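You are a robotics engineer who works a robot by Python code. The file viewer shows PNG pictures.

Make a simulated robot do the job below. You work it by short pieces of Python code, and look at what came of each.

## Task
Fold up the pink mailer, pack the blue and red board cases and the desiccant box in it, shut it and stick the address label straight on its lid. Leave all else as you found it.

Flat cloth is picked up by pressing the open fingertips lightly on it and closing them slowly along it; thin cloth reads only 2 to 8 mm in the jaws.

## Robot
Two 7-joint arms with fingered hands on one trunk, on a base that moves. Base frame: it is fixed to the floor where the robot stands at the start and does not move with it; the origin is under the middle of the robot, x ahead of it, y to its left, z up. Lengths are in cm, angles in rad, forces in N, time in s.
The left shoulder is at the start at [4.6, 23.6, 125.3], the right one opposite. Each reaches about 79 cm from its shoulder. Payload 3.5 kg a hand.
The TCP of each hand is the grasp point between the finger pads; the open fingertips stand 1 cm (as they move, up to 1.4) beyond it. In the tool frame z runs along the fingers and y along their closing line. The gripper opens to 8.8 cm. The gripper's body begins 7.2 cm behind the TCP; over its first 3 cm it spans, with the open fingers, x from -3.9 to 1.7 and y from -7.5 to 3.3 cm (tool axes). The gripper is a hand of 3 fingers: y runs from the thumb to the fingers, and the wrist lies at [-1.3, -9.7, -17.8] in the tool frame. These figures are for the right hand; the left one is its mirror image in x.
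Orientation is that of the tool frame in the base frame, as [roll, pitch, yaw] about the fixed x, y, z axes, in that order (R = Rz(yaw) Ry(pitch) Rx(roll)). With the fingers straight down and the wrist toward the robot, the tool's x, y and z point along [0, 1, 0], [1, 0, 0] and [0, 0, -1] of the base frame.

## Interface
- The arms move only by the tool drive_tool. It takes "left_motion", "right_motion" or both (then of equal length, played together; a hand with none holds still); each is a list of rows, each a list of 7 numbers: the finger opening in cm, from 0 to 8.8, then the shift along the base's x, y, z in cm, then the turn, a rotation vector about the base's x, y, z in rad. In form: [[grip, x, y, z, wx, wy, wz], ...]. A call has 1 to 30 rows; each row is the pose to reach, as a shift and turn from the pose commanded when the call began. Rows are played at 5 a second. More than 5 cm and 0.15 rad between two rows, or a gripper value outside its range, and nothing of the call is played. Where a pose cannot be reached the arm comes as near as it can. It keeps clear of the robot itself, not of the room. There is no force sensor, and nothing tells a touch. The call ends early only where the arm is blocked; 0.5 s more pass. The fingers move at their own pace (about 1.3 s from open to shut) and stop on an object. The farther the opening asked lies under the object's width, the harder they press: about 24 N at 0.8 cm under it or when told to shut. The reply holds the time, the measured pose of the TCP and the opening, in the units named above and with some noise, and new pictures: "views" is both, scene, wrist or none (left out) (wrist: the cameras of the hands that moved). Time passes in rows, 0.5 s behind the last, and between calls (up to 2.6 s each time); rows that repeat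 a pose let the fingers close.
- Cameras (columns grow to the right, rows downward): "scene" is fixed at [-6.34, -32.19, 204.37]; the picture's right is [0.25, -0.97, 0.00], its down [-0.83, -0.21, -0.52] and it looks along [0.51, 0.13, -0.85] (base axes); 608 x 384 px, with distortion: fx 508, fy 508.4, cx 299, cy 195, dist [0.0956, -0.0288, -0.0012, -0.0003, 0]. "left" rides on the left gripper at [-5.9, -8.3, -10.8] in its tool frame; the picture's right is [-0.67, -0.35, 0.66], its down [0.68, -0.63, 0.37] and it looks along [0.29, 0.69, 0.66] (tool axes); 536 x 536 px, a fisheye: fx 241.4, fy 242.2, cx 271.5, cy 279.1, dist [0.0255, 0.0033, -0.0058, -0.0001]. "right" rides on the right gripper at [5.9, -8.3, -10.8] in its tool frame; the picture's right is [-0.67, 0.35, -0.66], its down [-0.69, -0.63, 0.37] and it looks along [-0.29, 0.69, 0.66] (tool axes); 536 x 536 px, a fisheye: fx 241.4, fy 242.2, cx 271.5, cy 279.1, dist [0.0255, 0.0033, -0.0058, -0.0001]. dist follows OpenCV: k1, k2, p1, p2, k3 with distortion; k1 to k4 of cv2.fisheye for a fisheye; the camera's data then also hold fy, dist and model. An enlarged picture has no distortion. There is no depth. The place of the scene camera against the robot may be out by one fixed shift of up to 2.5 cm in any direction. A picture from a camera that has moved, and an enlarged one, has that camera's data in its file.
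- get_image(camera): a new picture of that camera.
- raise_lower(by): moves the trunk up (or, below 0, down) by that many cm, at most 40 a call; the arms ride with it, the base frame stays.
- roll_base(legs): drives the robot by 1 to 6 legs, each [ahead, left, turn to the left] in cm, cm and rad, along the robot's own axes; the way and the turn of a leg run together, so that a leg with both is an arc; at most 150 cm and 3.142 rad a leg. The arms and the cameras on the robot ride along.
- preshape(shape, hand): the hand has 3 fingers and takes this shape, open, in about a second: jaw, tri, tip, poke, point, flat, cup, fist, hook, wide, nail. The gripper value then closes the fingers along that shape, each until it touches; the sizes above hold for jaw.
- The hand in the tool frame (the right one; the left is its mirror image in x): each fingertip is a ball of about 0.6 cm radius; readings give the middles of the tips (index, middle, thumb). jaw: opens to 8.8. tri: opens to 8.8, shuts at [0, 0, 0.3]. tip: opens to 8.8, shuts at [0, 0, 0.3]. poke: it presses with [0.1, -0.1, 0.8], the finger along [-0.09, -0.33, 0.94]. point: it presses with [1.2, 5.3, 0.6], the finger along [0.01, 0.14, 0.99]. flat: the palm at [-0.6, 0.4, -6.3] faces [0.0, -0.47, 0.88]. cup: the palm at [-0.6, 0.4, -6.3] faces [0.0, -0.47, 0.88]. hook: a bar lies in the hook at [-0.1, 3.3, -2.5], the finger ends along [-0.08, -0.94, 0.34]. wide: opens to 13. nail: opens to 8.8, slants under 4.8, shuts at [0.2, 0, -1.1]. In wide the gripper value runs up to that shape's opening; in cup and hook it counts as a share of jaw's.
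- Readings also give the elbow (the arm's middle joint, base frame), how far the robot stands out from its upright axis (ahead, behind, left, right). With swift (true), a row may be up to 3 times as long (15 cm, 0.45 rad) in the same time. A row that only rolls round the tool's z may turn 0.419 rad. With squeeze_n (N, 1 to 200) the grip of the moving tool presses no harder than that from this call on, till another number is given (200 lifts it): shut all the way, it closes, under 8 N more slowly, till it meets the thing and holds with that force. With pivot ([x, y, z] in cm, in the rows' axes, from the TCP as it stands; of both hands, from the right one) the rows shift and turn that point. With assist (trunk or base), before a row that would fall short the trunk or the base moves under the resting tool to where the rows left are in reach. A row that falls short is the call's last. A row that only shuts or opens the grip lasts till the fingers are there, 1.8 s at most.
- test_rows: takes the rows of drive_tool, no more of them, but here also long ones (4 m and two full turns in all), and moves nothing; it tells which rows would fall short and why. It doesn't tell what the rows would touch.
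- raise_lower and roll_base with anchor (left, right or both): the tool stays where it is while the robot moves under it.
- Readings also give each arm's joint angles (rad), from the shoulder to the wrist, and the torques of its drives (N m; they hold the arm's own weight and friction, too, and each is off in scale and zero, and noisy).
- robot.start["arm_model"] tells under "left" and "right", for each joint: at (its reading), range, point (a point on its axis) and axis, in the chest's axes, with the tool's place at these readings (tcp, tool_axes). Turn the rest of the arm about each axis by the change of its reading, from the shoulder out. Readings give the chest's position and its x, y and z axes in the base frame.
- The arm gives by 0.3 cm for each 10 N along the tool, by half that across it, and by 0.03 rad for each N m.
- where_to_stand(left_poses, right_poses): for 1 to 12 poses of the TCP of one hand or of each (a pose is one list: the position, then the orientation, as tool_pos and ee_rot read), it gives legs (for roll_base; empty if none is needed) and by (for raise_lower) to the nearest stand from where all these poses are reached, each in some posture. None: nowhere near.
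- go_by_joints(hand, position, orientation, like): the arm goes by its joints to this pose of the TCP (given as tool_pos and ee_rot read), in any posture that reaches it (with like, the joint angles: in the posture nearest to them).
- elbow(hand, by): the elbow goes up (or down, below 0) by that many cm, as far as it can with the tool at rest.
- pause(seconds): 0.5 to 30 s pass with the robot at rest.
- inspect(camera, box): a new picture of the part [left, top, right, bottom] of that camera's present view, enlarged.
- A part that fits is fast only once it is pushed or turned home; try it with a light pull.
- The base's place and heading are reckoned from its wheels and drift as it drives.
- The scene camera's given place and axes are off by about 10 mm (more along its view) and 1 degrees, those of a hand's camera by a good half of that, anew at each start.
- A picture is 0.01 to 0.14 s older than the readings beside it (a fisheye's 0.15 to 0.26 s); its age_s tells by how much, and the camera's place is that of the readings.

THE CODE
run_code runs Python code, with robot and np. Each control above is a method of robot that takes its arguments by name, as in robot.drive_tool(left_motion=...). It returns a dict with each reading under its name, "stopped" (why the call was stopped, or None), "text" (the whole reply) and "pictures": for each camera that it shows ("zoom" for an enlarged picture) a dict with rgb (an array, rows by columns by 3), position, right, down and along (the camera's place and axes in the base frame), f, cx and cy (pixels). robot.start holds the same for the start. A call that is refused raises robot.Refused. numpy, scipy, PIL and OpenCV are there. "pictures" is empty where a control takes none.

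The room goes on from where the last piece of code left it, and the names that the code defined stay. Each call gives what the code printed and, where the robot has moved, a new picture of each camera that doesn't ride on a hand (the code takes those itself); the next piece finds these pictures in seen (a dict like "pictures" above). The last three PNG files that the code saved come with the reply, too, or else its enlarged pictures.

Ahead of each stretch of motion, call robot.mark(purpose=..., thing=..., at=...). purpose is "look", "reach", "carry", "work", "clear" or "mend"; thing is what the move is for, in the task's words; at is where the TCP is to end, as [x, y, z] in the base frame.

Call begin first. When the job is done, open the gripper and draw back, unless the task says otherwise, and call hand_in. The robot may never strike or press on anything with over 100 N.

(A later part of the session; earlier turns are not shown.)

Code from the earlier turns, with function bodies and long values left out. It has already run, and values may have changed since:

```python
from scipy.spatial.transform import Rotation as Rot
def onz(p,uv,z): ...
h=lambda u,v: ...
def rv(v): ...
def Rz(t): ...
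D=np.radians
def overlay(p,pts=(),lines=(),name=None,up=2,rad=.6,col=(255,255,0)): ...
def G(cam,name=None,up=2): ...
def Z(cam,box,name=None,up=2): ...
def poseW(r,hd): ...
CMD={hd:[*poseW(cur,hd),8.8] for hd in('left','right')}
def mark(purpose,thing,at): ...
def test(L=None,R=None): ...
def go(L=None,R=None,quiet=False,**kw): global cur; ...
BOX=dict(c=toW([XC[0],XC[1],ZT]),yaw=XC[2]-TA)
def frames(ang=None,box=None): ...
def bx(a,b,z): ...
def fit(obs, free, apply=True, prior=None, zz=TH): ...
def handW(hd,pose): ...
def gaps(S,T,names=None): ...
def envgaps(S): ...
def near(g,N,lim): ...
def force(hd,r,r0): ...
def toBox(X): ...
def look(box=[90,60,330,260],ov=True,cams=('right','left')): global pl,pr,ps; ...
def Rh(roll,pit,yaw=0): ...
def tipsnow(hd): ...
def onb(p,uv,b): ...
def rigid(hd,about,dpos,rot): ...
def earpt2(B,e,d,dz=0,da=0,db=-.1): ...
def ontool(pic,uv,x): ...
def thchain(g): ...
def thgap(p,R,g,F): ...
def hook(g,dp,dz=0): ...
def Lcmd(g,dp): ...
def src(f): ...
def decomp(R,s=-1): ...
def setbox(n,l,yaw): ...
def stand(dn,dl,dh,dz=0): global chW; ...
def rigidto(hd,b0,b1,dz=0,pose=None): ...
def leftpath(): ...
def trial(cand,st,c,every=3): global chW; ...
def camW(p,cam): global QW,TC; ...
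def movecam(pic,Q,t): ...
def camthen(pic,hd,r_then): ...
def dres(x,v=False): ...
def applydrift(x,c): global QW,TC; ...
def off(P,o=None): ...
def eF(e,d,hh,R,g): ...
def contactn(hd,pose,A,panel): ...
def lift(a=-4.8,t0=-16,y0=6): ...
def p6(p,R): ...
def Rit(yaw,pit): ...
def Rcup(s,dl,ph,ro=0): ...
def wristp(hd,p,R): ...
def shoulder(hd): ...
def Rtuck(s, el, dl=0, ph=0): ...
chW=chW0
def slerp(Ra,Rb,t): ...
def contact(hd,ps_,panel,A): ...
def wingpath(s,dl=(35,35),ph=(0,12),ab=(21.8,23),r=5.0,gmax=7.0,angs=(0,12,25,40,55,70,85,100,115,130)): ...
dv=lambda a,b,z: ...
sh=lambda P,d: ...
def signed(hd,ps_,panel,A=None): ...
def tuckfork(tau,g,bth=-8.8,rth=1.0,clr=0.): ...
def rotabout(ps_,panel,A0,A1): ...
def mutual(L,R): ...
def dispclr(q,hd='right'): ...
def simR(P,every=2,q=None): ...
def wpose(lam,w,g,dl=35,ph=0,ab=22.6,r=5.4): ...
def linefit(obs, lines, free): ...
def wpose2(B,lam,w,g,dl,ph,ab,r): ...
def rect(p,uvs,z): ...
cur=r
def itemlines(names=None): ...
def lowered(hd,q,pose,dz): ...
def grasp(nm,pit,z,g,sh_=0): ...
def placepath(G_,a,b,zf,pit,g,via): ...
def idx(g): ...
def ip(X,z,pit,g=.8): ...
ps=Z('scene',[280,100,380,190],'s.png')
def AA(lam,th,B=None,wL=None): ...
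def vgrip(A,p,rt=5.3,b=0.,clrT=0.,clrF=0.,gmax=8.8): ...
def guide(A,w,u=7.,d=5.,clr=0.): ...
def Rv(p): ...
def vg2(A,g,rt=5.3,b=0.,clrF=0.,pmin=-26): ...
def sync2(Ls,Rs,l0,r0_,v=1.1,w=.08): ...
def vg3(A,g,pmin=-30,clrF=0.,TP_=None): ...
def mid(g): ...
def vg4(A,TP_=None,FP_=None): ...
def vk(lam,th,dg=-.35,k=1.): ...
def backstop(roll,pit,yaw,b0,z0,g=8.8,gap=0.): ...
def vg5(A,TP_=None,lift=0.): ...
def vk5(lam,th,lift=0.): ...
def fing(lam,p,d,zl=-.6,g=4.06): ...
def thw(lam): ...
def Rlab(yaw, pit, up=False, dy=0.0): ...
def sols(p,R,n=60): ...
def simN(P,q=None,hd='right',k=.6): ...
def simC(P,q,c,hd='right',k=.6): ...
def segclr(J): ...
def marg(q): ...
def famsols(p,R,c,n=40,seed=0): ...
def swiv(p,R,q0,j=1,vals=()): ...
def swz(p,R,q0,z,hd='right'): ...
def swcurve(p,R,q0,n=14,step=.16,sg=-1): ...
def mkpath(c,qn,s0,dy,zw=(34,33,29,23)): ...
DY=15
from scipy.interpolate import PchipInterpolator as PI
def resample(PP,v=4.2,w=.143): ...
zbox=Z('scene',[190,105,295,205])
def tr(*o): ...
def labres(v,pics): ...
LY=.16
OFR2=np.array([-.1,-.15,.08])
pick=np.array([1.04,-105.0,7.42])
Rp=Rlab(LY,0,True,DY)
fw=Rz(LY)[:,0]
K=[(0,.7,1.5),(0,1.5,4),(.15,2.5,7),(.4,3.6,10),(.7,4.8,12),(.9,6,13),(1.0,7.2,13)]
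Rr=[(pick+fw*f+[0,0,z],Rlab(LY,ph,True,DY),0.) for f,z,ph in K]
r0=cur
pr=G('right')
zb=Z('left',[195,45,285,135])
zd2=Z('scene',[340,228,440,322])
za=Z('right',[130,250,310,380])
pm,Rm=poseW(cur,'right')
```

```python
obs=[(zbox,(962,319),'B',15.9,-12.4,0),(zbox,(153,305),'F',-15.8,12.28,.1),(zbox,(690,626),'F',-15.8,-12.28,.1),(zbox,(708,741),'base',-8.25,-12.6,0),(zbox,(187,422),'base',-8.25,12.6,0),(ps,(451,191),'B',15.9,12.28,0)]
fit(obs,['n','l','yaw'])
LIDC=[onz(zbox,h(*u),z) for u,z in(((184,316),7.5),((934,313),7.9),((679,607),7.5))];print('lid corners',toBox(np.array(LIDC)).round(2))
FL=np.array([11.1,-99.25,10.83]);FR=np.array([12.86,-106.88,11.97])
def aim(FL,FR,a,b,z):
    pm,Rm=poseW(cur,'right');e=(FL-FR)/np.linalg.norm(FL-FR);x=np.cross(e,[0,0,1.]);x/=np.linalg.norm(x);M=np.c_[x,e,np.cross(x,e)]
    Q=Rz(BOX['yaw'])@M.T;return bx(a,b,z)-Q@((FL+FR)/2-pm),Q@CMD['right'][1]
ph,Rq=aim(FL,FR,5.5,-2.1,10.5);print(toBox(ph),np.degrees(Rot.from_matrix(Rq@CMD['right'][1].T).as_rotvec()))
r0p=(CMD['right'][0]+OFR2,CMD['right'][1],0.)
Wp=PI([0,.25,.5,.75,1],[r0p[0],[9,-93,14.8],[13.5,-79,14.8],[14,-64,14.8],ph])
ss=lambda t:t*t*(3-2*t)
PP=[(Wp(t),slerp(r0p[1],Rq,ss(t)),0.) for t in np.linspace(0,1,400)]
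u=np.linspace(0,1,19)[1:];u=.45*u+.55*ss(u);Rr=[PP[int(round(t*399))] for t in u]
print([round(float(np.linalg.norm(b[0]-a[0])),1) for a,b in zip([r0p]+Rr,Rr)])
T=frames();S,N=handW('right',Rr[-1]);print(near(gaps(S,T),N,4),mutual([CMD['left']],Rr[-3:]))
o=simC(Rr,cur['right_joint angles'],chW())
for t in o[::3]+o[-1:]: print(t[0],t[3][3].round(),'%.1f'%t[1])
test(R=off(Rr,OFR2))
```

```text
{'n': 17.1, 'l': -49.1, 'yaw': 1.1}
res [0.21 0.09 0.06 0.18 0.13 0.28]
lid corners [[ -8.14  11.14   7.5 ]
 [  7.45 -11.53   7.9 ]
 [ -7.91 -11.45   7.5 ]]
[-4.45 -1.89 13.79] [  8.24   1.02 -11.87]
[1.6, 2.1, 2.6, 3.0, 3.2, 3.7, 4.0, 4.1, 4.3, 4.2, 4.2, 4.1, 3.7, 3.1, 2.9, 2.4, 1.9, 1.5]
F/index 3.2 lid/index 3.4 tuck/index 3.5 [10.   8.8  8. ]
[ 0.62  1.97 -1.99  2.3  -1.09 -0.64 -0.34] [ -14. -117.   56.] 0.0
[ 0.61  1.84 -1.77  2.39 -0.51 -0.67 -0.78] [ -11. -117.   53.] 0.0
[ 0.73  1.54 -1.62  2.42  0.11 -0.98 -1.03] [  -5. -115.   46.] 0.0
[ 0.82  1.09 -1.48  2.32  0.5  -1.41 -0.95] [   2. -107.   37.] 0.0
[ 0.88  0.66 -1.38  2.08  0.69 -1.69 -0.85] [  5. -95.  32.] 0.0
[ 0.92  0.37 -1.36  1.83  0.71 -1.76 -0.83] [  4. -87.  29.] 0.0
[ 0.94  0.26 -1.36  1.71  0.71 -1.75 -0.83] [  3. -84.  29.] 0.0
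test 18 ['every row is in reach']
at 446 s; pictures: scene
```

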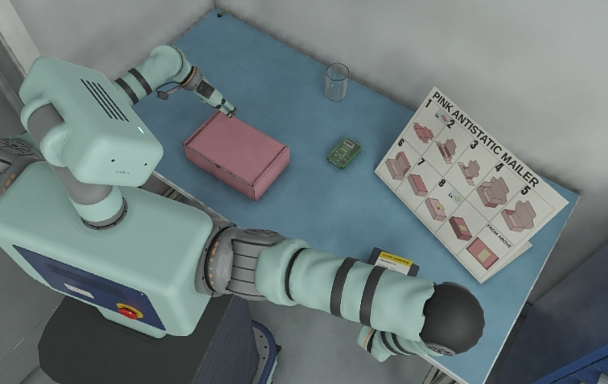

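```python
mark('carry','address label',ph)
ok=go(R=off(Rr,OFR2));print(cur['right_fingertips'])
look(box=[190,100,295,205],ov=False)
```

```text
msg ["right joints allow a turn about the tool's z of: [2.967, -1.745]"]
t 450.8
  left W [ 21.29 -41.17  13.35] err [ 0.05 -0.28 -0.07] [-0.2 -0.  -0.2] open 4.4 elb [-13. -28.  29.] 
     q [0.78, 0.466, -0.475, 1.197, 1.761, -1.454, -1.126] tq [14.31, 3.63, 3.48, 4.04, 0.29, 0.24, 0.02]
  right W [ 12.93 -50.86  13.86] err [0.16 0.07 0.15] [-0.3  0.3  0. ] open 0.0 elb [  6. -82.  35.] 
     q [1.176, 0.29, -1.562, 1.728, 0.848, -1.686, -0.621] tq [9.91, 2.03, 5.73, 1.92, -0.31, -0.28, -0.17]
[[0.6, 0.06, 0.26], [-0.88, 0.21, 0.16], [0.13, -0.68, 0.19]]
at 451 s; pictures: scene, r.png, s.png, l.png
```

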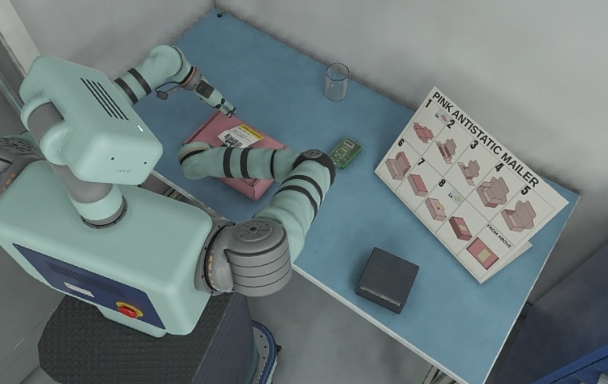

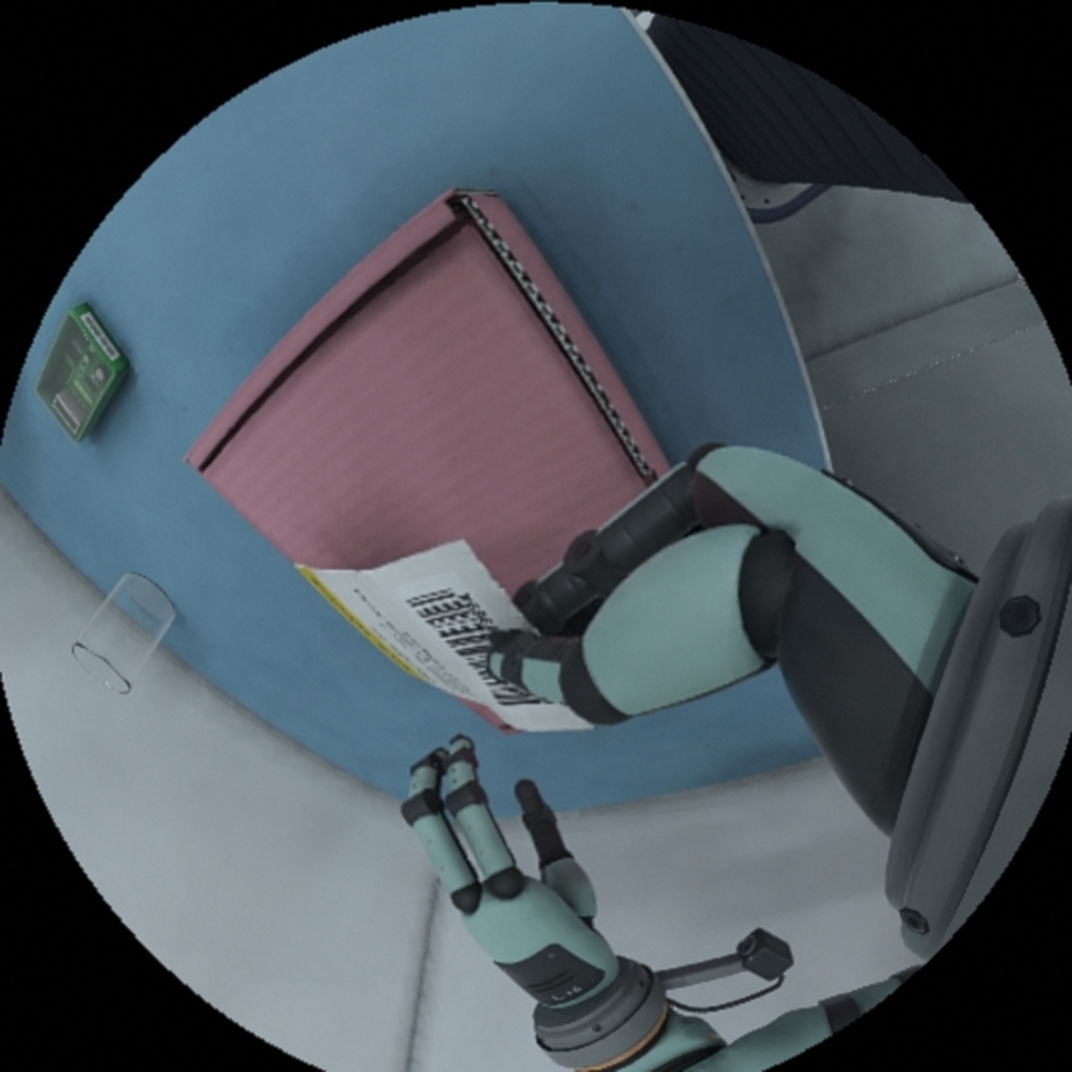

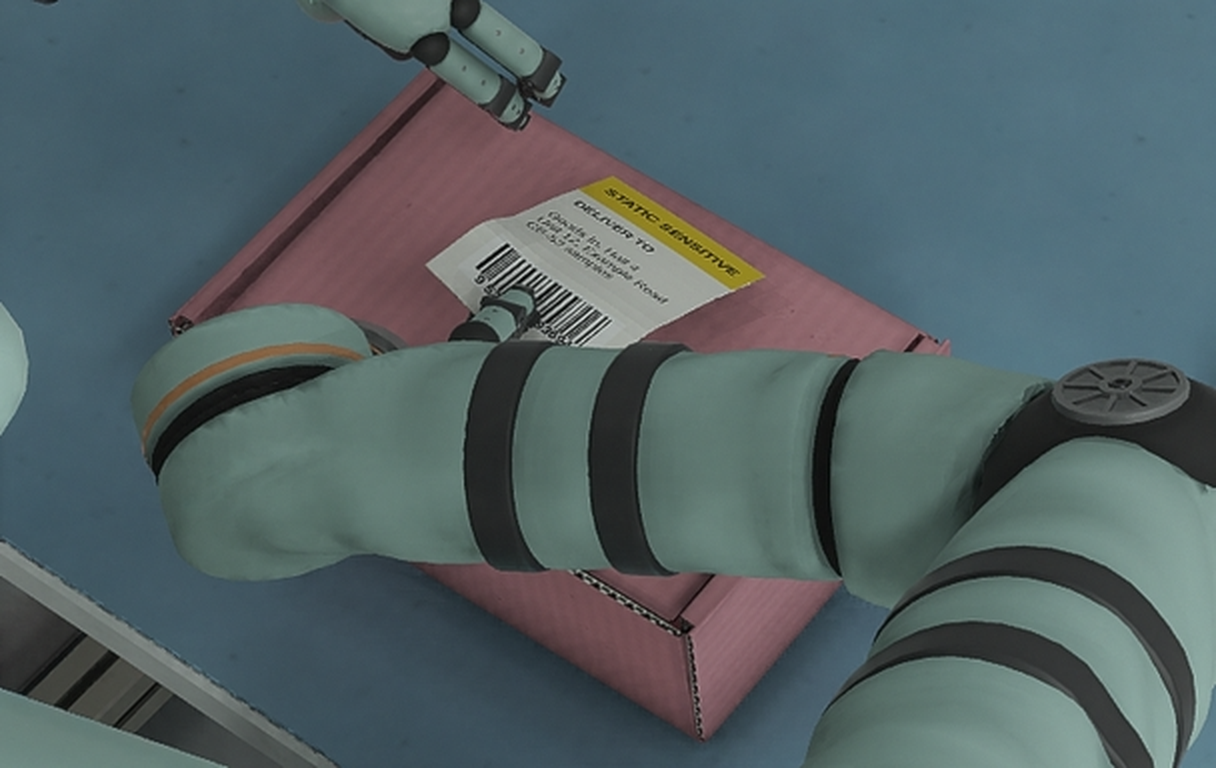

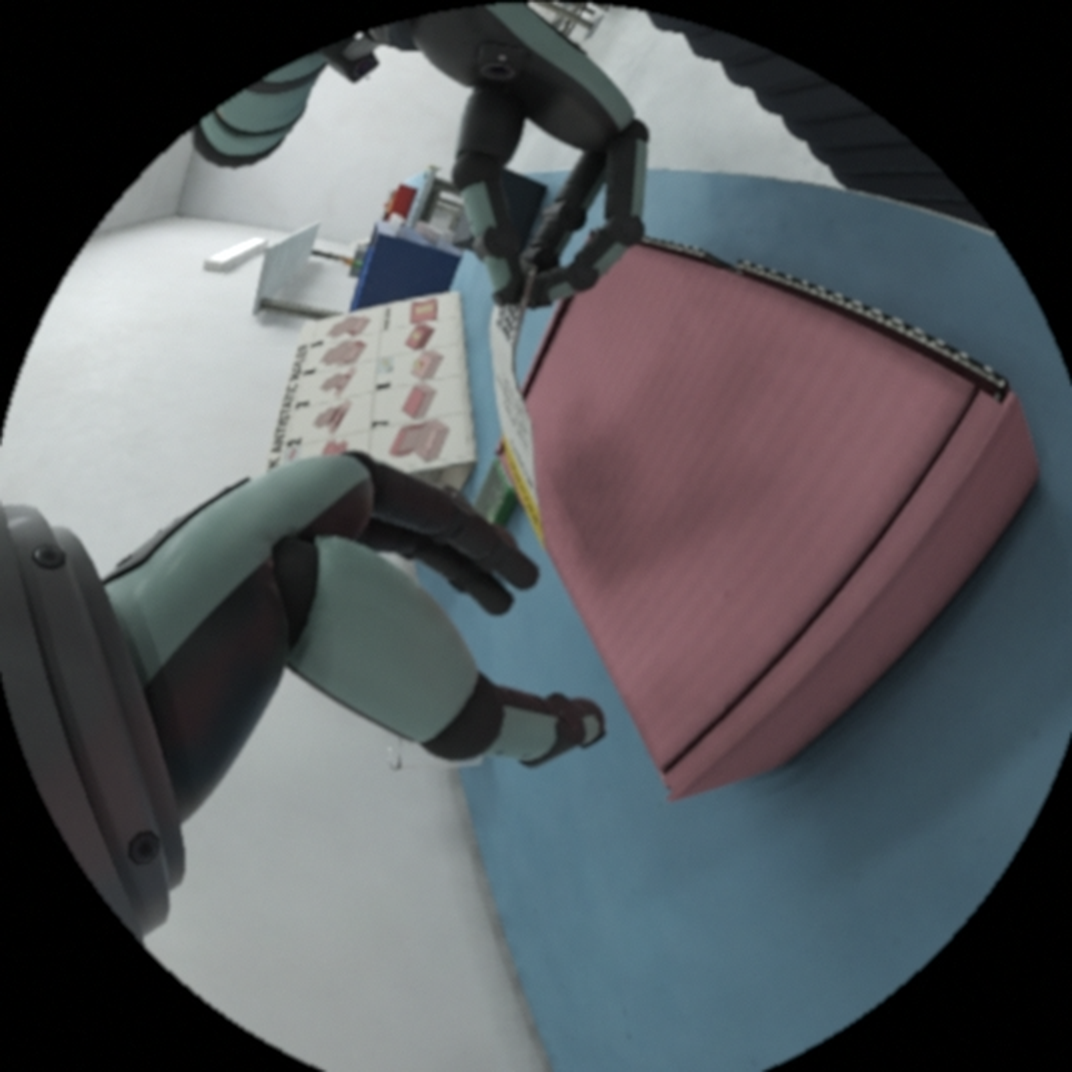

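```python
za=Z('right',[85,215,285,375]);overlay(za,name='a.png')
zb=Z('left',[215,115,315,285]);overlay(zb,name='b.png')
zs=Z('scene',[210,108,282,160]);overlay(zs,name='c.png');None
```

```text
at 451 s; pictures: a.png, b.png, c.png
```

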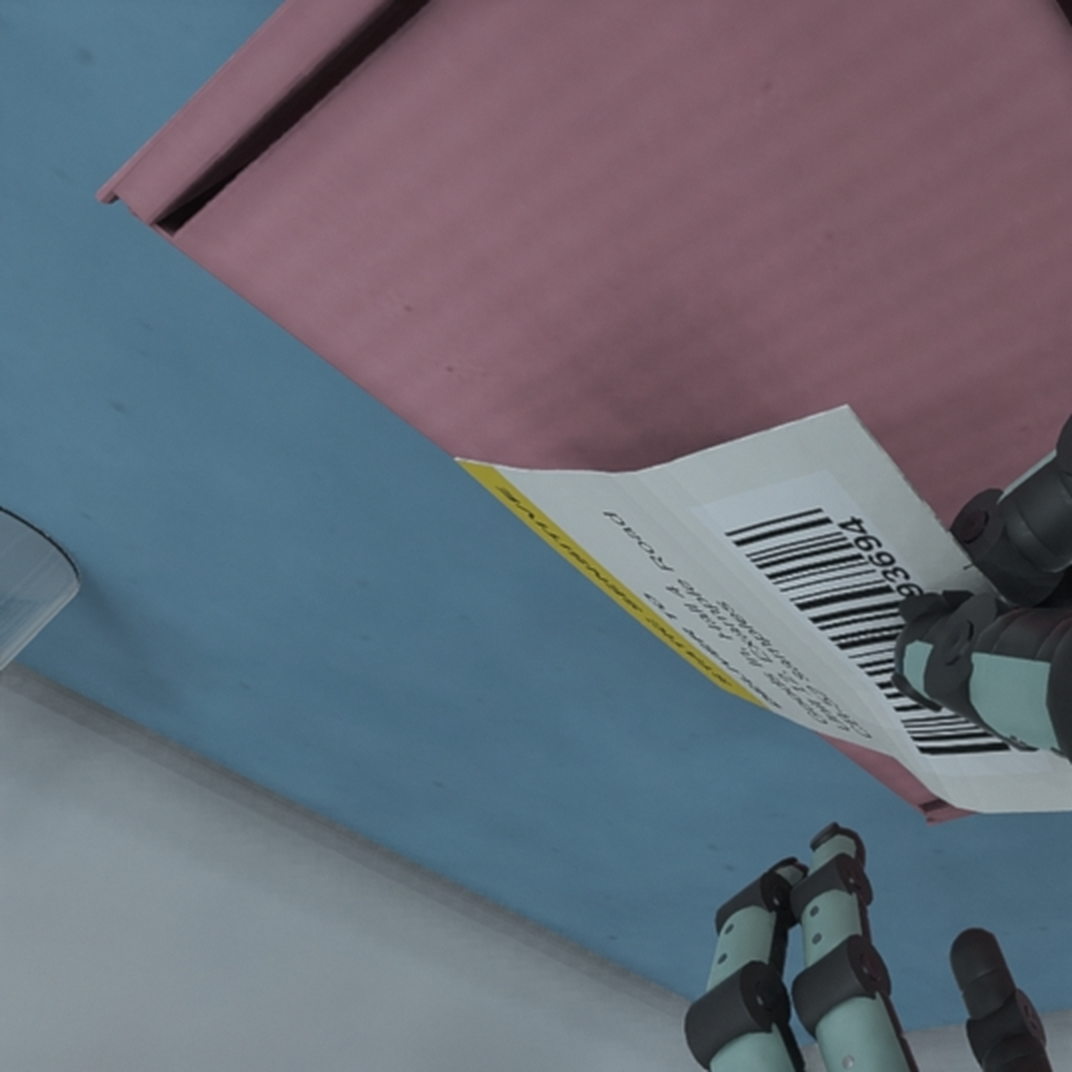

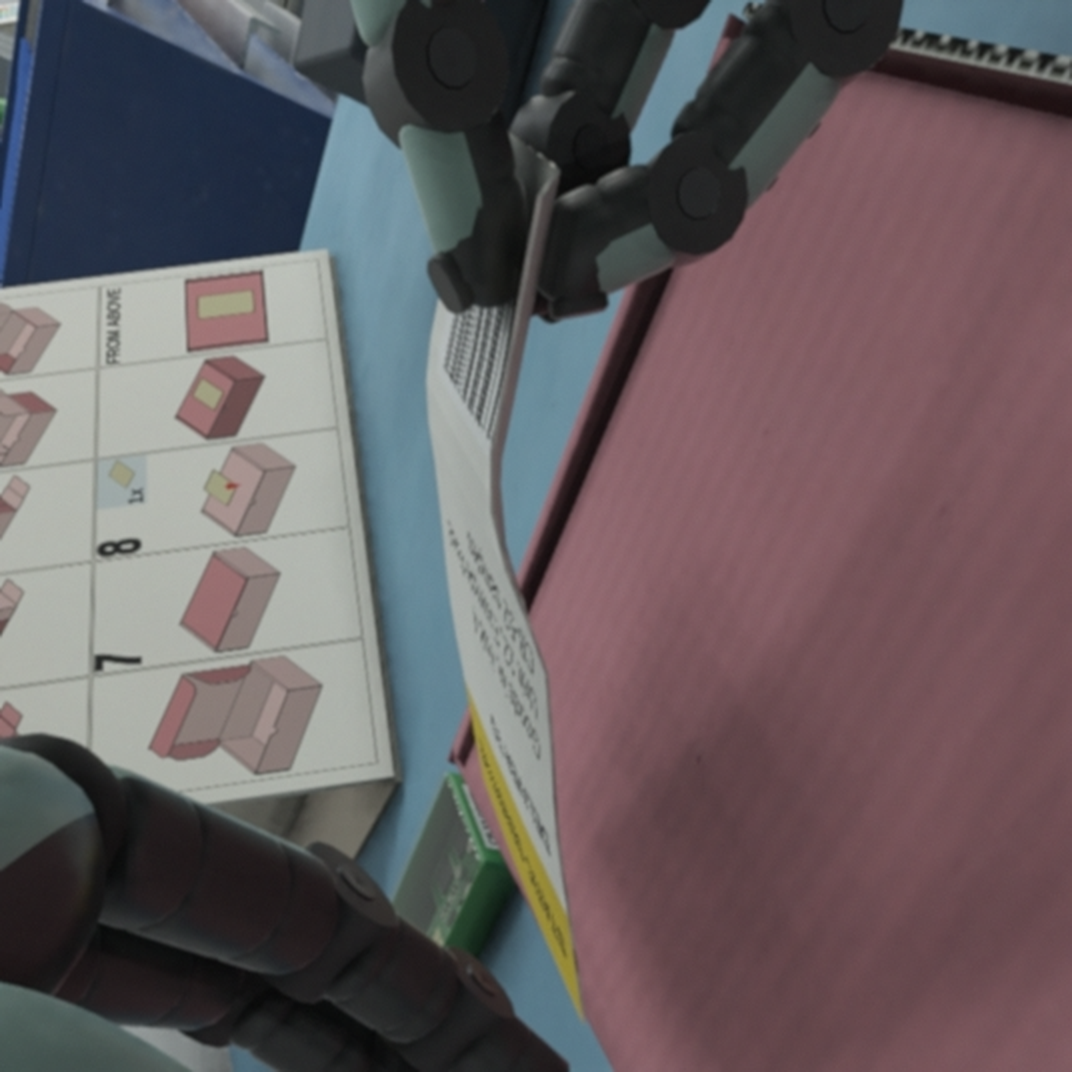

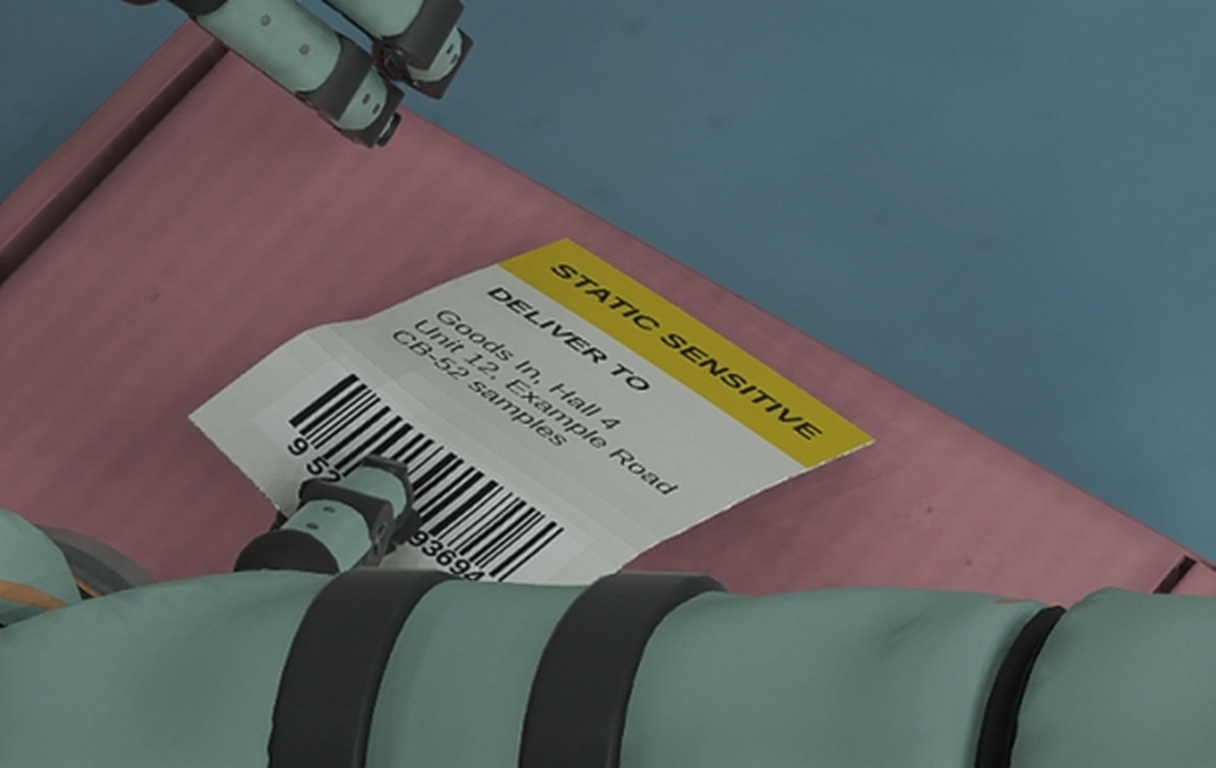

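```python
FL,e1=tr((za,(722,688)),(zb,(583,1020)),(zs,(567,238)));FR,e2=tr((za,(455,458)),(zb,(474,745)),(zs,(875,441)))
NL,e3=tr((zb,(557,168)),(zs,(188,417)))
print('FL',toBox(FL),e1,'FR',toBox(FR),e2,'NL',toBox(NL),e3,'len',np.linalg.norm(FL-FR))
print('two-view',toBox(tr((za,(722,688)),(zs,(567,238)))[0]),toBox(tr((za,(455,458)),(zs,(875,441)))[0]))
print('two-view L',toBox(tr((zb,(583,1020)),(zs,(567,238)))[0]),toBox(tr((zb,(474,745)),(zs,(875,441)))[0]))
print('lid BR',[toBox(x) if i==0 else x for i,x in enumerate(tr((za,(172,237)),(zs,(1187,556)),(zb,(470,757))))])
print('back edge scene',toBox(np.array([onz(zs,h(*u),7.9) for u in((420,116),(800,331),(1180,553))])).round(2))
print('back edge right',toBox(np.array([onz(za,h(*u),7.9) for u in((180,241),(440,448),(830,746),(915,806))])).round(2))
print('tips',toBox(tipsnow('right')))
```

```text
FL [ 5.36  1.46 10.53] [0.1, 0.1, 0.07] FR [ 4.68 -6.2  10.52] [0.22, 0.08, 0.19] NL [-4.92  1.52 15.57] [0.04, 0.04] len 7.68576543253437
two-view [ 5.37  1.5  10.44] [ 5.19 -5.93  9.93]
two-view L [ 5.41  1.41 10.54] [ 4.75 -6.37 10.53]
lid BR [array([  7.41, -11.49,   8.12]), [0.18, 0.15, 0.06]]
back edge scene [[  7.72   7.18   7.9 ]
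 [  7.68  -2.24   7.9 ]
 [  7.5  -11.4    7.9 ]]
back edge right [[  7.73 -11.22   7.9 ]
 [  7.94  -5.48   7.9 ]
 [  8.01   7.6    7.9 ]
 [  7.85  11.43   7.9 ]]
tips [[-3.95 -2.17 13.7 ]
 [-4.38 -0.73 13.8 ]
 [-3.97 -1.86 14.4 ]]
at 451 s; pictures: scene
```

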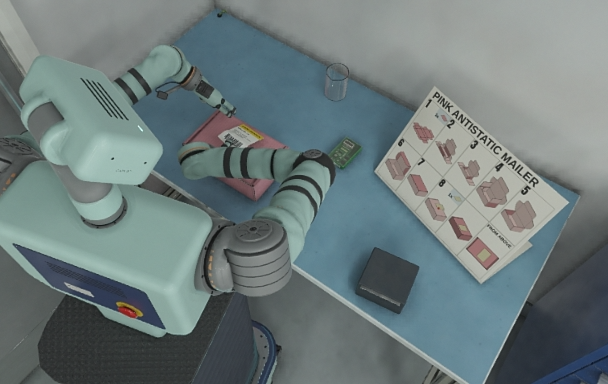

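```python
zb2=Z('left',[238,205,288,280]);overlay(zb2,name='b.png',pts=[bx(5.19,-5.93,9.93),bx(4.68,-6.2,10.52),bx(5.37,1.5,10.47)],rad=.08,col=(255,0,0));None
```

```text
at 451 s; pictures: b.png
```

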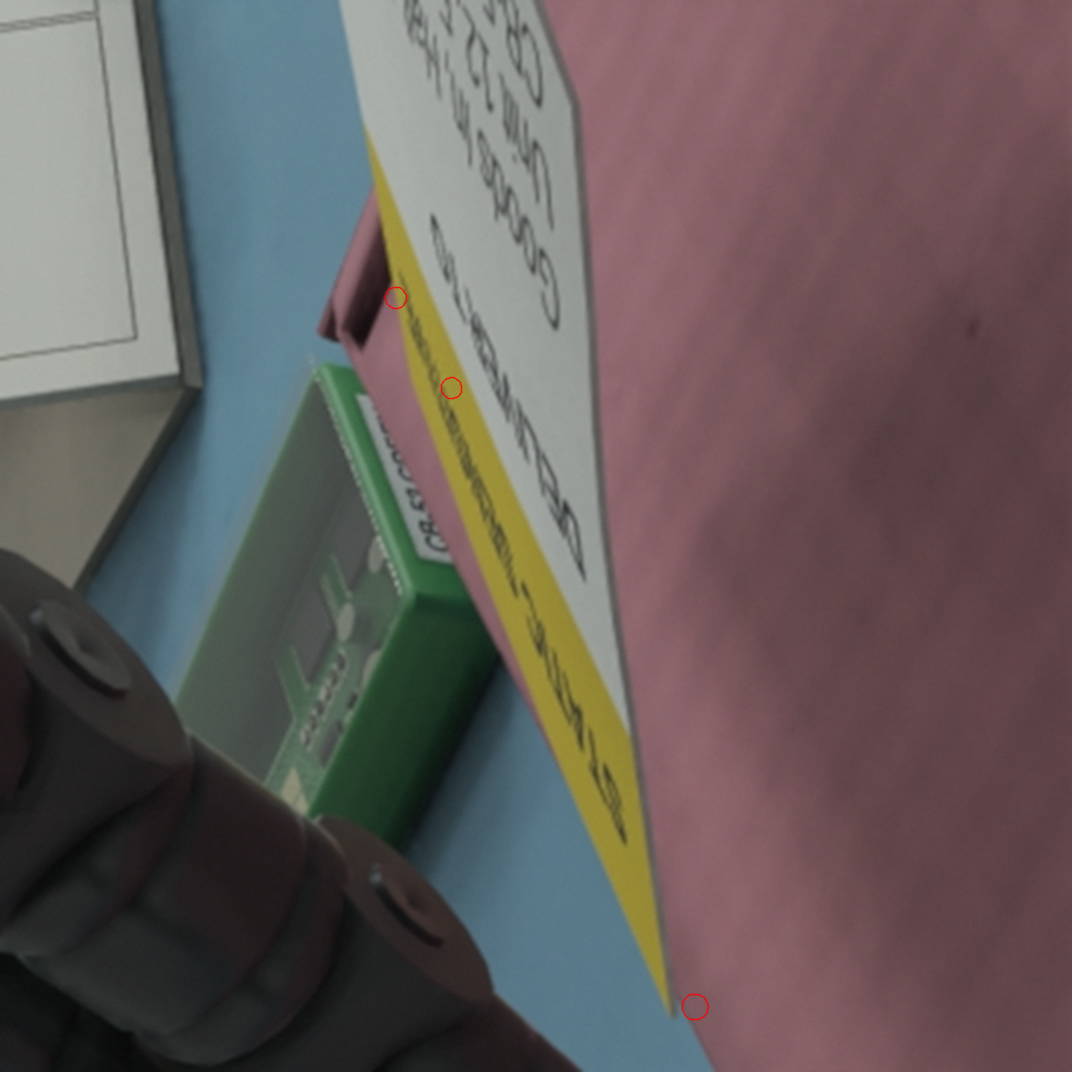

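```python
FL,e1=tr((za,(722,688)),(zb2,(674,1018)),(zs,(567,238)));FR,e2=tr((za,(455,458)),(zb2,(413,382)),(zs,(875,441)))
print('FL',toBox(FL),e1,'FR',toBox(FR),e2,'len',np.linalg.norm(FL-FR))
print('scene+left',toBox(tr((zb2,(674,1018)),(zs,(567,238)))[0]),toBox(tr((zb2,(413,382)),(zs,(875,441)))[0]))
print('right+left',toBox(tr((zb2,(674,1018)),(za,(722,688)))[0]),toBox(tr((zb2,(413,382)),(za,(455,458)))[0]))
# band corners
print('band',toBox(tr((zs,(498,265)),(zb2,(631,730)))[0]),toBox(tr((zs,(809,468)),(zb2,(365,125)))[0]))
print('kink L',toBox(tr((zs,(308,328)),(zb,(497,470)))[0]),toBox(tr((zs,(368,317)),(zb,(548,670)))[0]))
print('NR',toBox(tr((za,(847,405)),(zb,(505,125)))[0]))
```

```text
FL [ 5.4   1.49 10.49] [0.09, 0.11, 0.08] FR [ 5.14 -5.99 10.1 ] [0.13, 0.16, 0.16] len 7.4977771136702
scene+left [ 5.45  1.44 10.49] [ 5.18 -6.1  10.1 ]
right+left [ 5.39  1.55 10.53] [ 5.13 -5.89 10.18]
band [ 3.47  1.42 11.67] [ 3.25 -6.06 11.25]
kink L [-1.93  1.3  15.08] [-0.04  1.51 13.55]
NR [-4.98 -5.39 14.  ]
at 451 s; pictures: none, as the robot has not moved
```

```python
pm,Rm=poseW(cur,'right');Fc=bx(5.29,-2.27,10.31);OFR3=pm-CMD['right'][0];print(OFR3)
Q=Rz(D(1.5))@rv(dv(1,0,0)*D(-2.3));R1=Q@CMD['right'][1]
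def pR(a,b,z): return bx(a,b,z)-Q@(Fc-pm)
Rr=[(pR(5.4,-2.15,9.3),slerp(CMD['right'][1],R1,.7),0.),(pR(5.45,-2.1,8.5),R1,0.),(pR(5.45,-2.1,8.0),R1,0.),(pR(5.42,-2.1,7.7),R1,0.)]
S,N=handW('right',Rr[-1]);print(toBox(Rr[-1][0]),near(gaps(S,T),N,2))
mark('carry','address label',Rr[-1][0]);r0=cur
ok=go(R=off(Rr,OFR3*.6+OFR2*.4));print(force('right',cur,r0))
za=Z('right',[85,215,285,375]);overlay(za,name='a.png')
zb=Z('left',[225,125,345,305]);overlay(zb,name='b.png')
zs=Z('scene',[210,108,282,160]);overlay(zs,name='c.png');None
```

```text
[0.16 0.07 0.15]
[-4.07 -1.61 11.22] F/index 0.7 lid/index 0.9 tuck/index 1.0
  msg ["right joints allow a turn about the tool's z of: [2.967, -1.571]"]
t 451.9
  left W [ 21.29 -41.17  13.35] err [ 0.05 -0.28 -0.07] [-0.2 -0.  -0.2] open 4.4 elb [-13. -28.  29.] 
     q [0.78, 0.466, -0.475, 1.197, 1.761, -1.454, -1.126] tq [14.71, 3.77, 3.29, 3.3, 0.26, 0.23, 0.04]
  right W [ 12.93 -50.96  11.25] err [-0.05 -0.19  0.15] [-0.   0.1  0.1] open 0.0 elb [  6. -81.  34.] 
     q [1.154, 0.264, -1.609, 1.656, 0.801, -1.623, -0.663] tq [9.85, 1.24, 5.53, 1.87, -0.32, -0.3, -0.19]
[-0.29 -1.95  1.4 ]
at 452 s; pictures: scene, a.png, b.png, c.png
```

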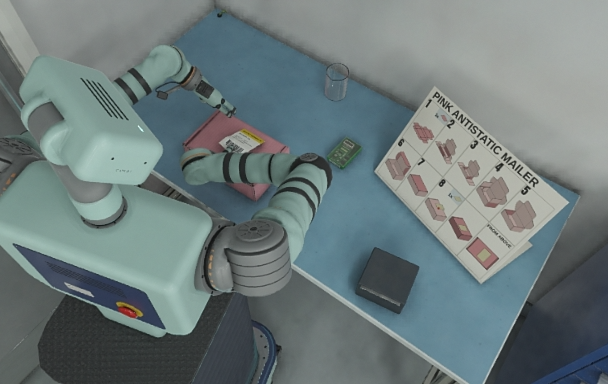

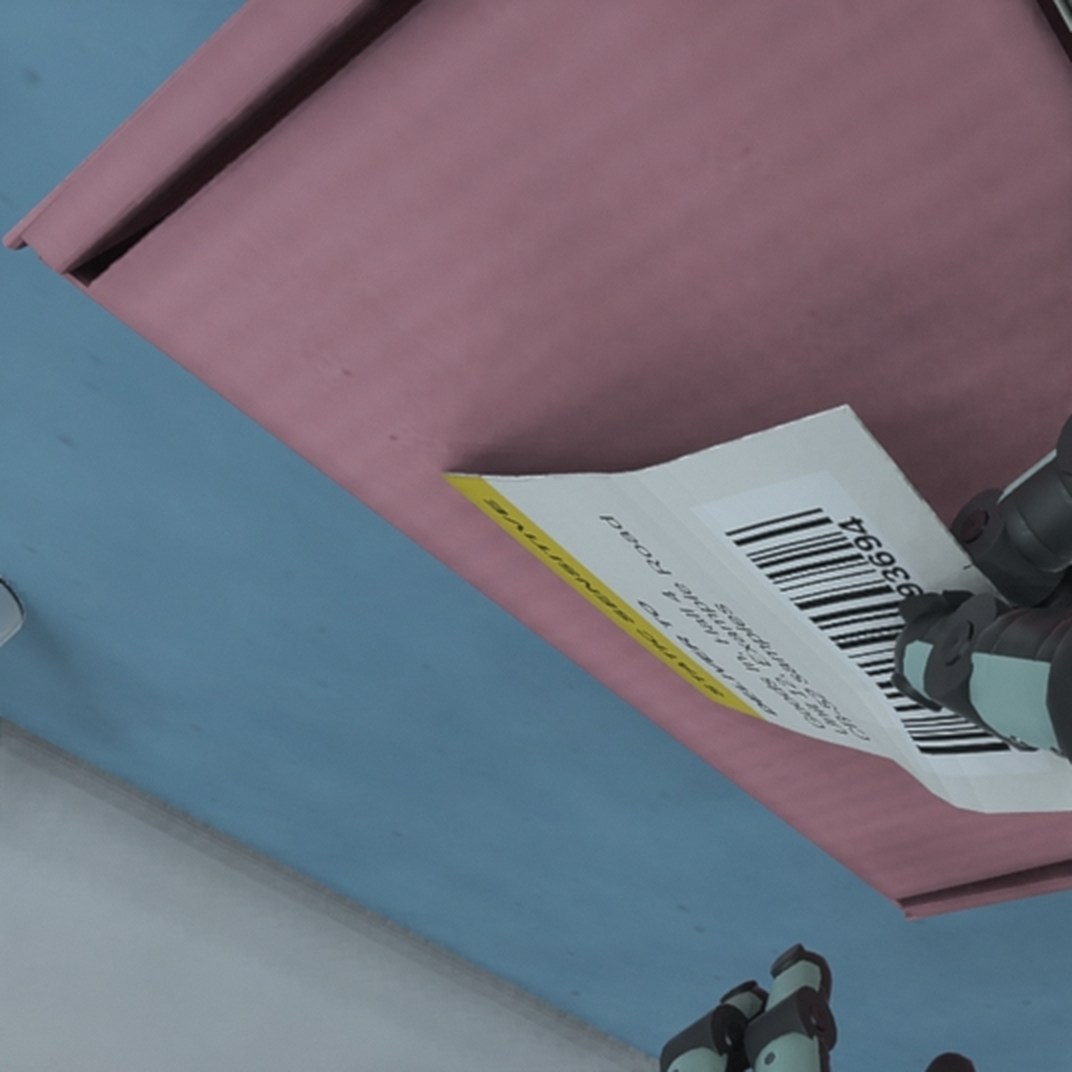

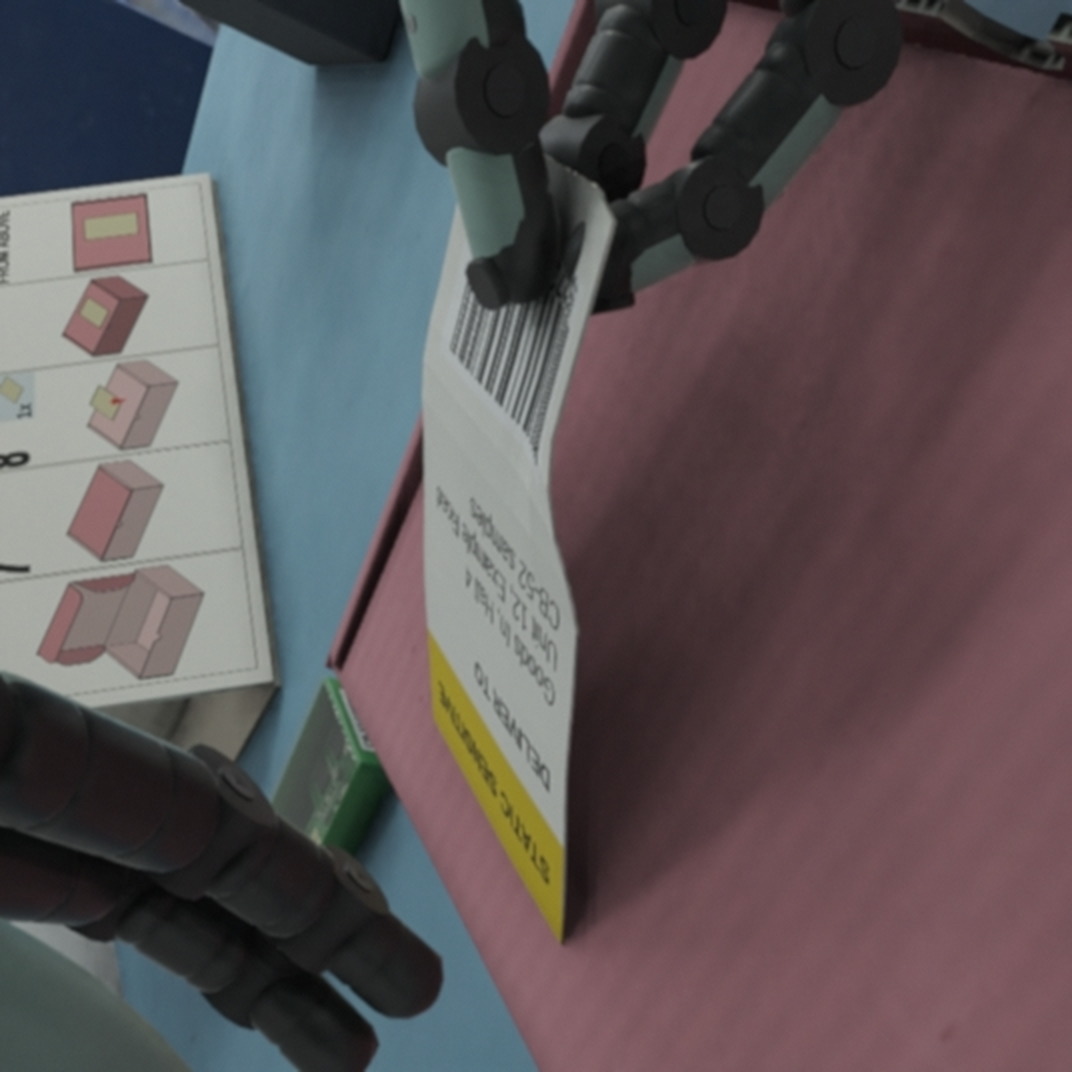

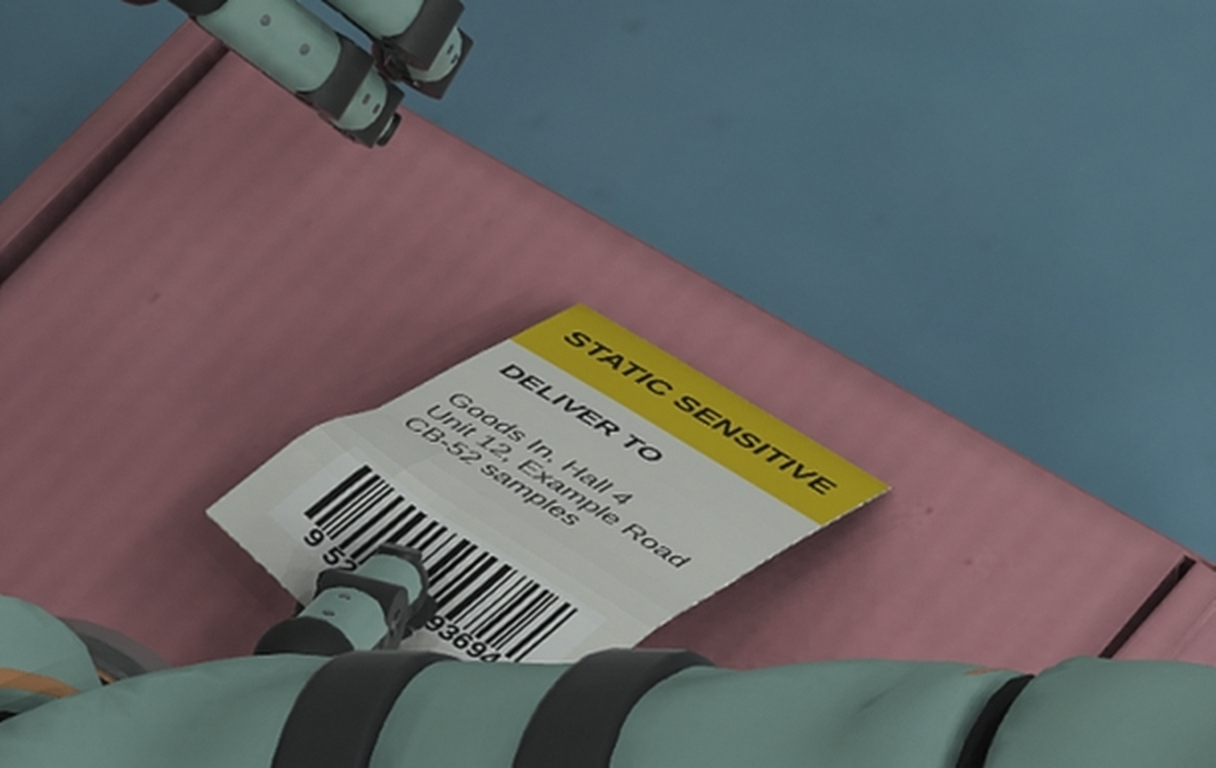

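```python
def ang(A,B): d=toBox(A)-toBox(B);return round(float(np.degrees(np.arctan2(-d[0],d[1]))),2)
for p,fl,fr,bl,br in((zs,(581,302),(892,489),(420,116),(1180,553)),(za,(712,701),(442,474),(895,901),(92,289)),(zb,(562,943),(434,720),(535,1060),(340,675))):
    X=[onz(p,h(*u),8.0) for u in(fl,fr,bl,br)];print(toBox(np.array(X)).round(2).tolist(),ang(X[0],X[1]),ang(X[2],X[3]))
FL,e1=tr((za,(712,701)),(zb,(562,943)),(zs,(581,302)));FR,e2=tr((za,(442,474)),(zb,(434,720)),(zs,(892,489)));print(toBox(FL),e1,toBox(FR),e2)
pl_,Rl_=poseW(cur,'left');TL=np.array(cur['left_fingertips']);print(TL, pl_-CMD['left'][0])
for lean in(22,15):
  for pit in(-2,0,2,4):
    R=Rh(lean,pit,-90);print(lean,pit,((TL@R.T)@Rz(BOX['yaw'])).round(2).tolist(),'reach %.1f'%np.linalg.norm(wristp('left',bx(4.2,-2.1,8.8),R)-shoulder('left')))
```

```text
[[5.76, 1.63, 8.0], [5.54, -6.04, 8.0], [7.66, 7.12, 8.0], [7.44, -11.45, 8.0]] -1.65 -0.69
[[5.17, 1.32, 8.0], [4.96, -6.03, 8.0], [6.91, 10.53, 8.0], [6.85, -11.42, 8.0]] -1.63 -0.16
[[5.99, 1.15, 8.0], [5.92, -6.42, 8.0], [8.01, 2.13, 8.0], [7.95, -11.92, 8.0]] -0.49 -0.24
[5.63 1.5  8.06] [0.32, 0.24, 0.11] [ 5.55 -6.    7.96] [0.33, 0.32, 0.03]
[[-0.49  2.92  0.33]
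 [ 0.86  2.89  0.3 ]
 [-0.04 -2.83  0.26]] [ 0.05 -0.28 -0.07]
22 -2 [[-0.29, -2.91, -0.58], [0.95, -2.88, -0.05], [0.02, 2.84, -0.16]] reach 52.3
22 0 [[-0.33, -2.92, -0.49], [0.91, -2.89, 0.04], [0.06, 2.83, -0.26]] reach 52.5
22 2 [[-0.37, -2.93, -0.39], [0.87, -2.9, 0.14], [0.1, 2.82, -0.35]] reach 52.8
22 4 [[-0.41, -2.94, -0.3], [0.83, -2.9, 0.23], [0.13, 2.8, -0.44]] reach 53.0
15 -2 [[-0.36, -2.91, -0.54], [0.93, -2.88, -0.16], [0.0, 2.84, -0.17]] reach 54.1
15 0 [[-0.39, -2.92, -0.45], [0.91, -2.89, -0.07], [0.03, 2.83, -0.26]] reach 54.3
15 2 [[-0.41, -2.93, -0.35], [0.88, -2.9, 0.03], [0.05, 2.82, -0.36]] reach 54.5
15 4 [[-0.44, -2.94, -0.25], [0.86, -2.9, 0.13], [0.08, 2.8, -0.45]] reach 54.7
at 452 s; pictures: none, as the robot has not moved
```

```python
OFL2=np.array([.08,-.3,-.05]);RL=Rh(20,2,-90);l0=(CMD['left'][0]+OFL2,CMD['left'][1],4.5)
Ll=[(bx(4.4,5,13),slerp(l0[1],RL,.5),4.5),(bx(4.5,1.5,12.3),RL,4.5),(bx(4.5,-1.3,11.3),RL,4.5),(bx(4.5,-2.2,10.2),RL,4.5),(bx(4.5,-2.25,9.4),RL,4.5),(bx(4.5,-2.25,8.95),RL,4.5),(bx(4.5,-2.25,8.6),RL,4.5)]
rr=(poseW(cur,'right')[0],poseW(cur,'right')[1],0.);m=mutual(Ll,[rr]);print(m)
if m.min()>2 and test(L=off(Ll,OFL2)):
    mark('work','address label (press far end)',Ll[-1][0]);r0=cur
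    ok=go(L=off(Ll,OFL2));print(force('left',cur,r0),cur['left_fingertips'],toBox(tipsnow('left')))
    look(box=[200,100,290,180],ov=False)
```

```text
[6.8 5.7 5.6 5.1 4.7 4.5 4.4]
test 7 ['every row is in reach']
  msg ["left joints allow a turn about the tool's z of: [0.873, -1.222]"]
t 453.8
  left W [ 21.63 -51.24   9.04] err [ 0.09 -0.27  0.39] [-0.2 -0.2 -0. ] open 4.48 elb [-11. -34.  27.] 
     q [0.806, 0.265, -0.583, 1.087, 1.6, -1.321, -1.119] tq [9.64, 2.66, 1.11, 0.7, -0.74, -0.3, -0.12]
  right W [ 12.99 -50.97  11.25] err [ 0.01 -0.2   0.15] [-0.   0.1 -0.1] open 0.0 elb [  6. -81.  34.] 
     q [1.154, 0.264, -1.609, 1.649, 0.801, -1.616, -0.667] tq [10.53, 0.45, 6.01, 2.92, -0.43, -0.25, -0.25]
[-2.76  2.75 11.96] [[-0.4, 2.8, 0.32], [0.86, 2.89, 0.3], [0.12, -2.9, 0.25]] [[ 4.09 -5.15  8.3 ]
 [ 5.39 -5.2   8.8 ]
 [ 4.71  0.63  8.4 ]]
at 454 s; pictures: scene, r.png, s.png, l.png
```

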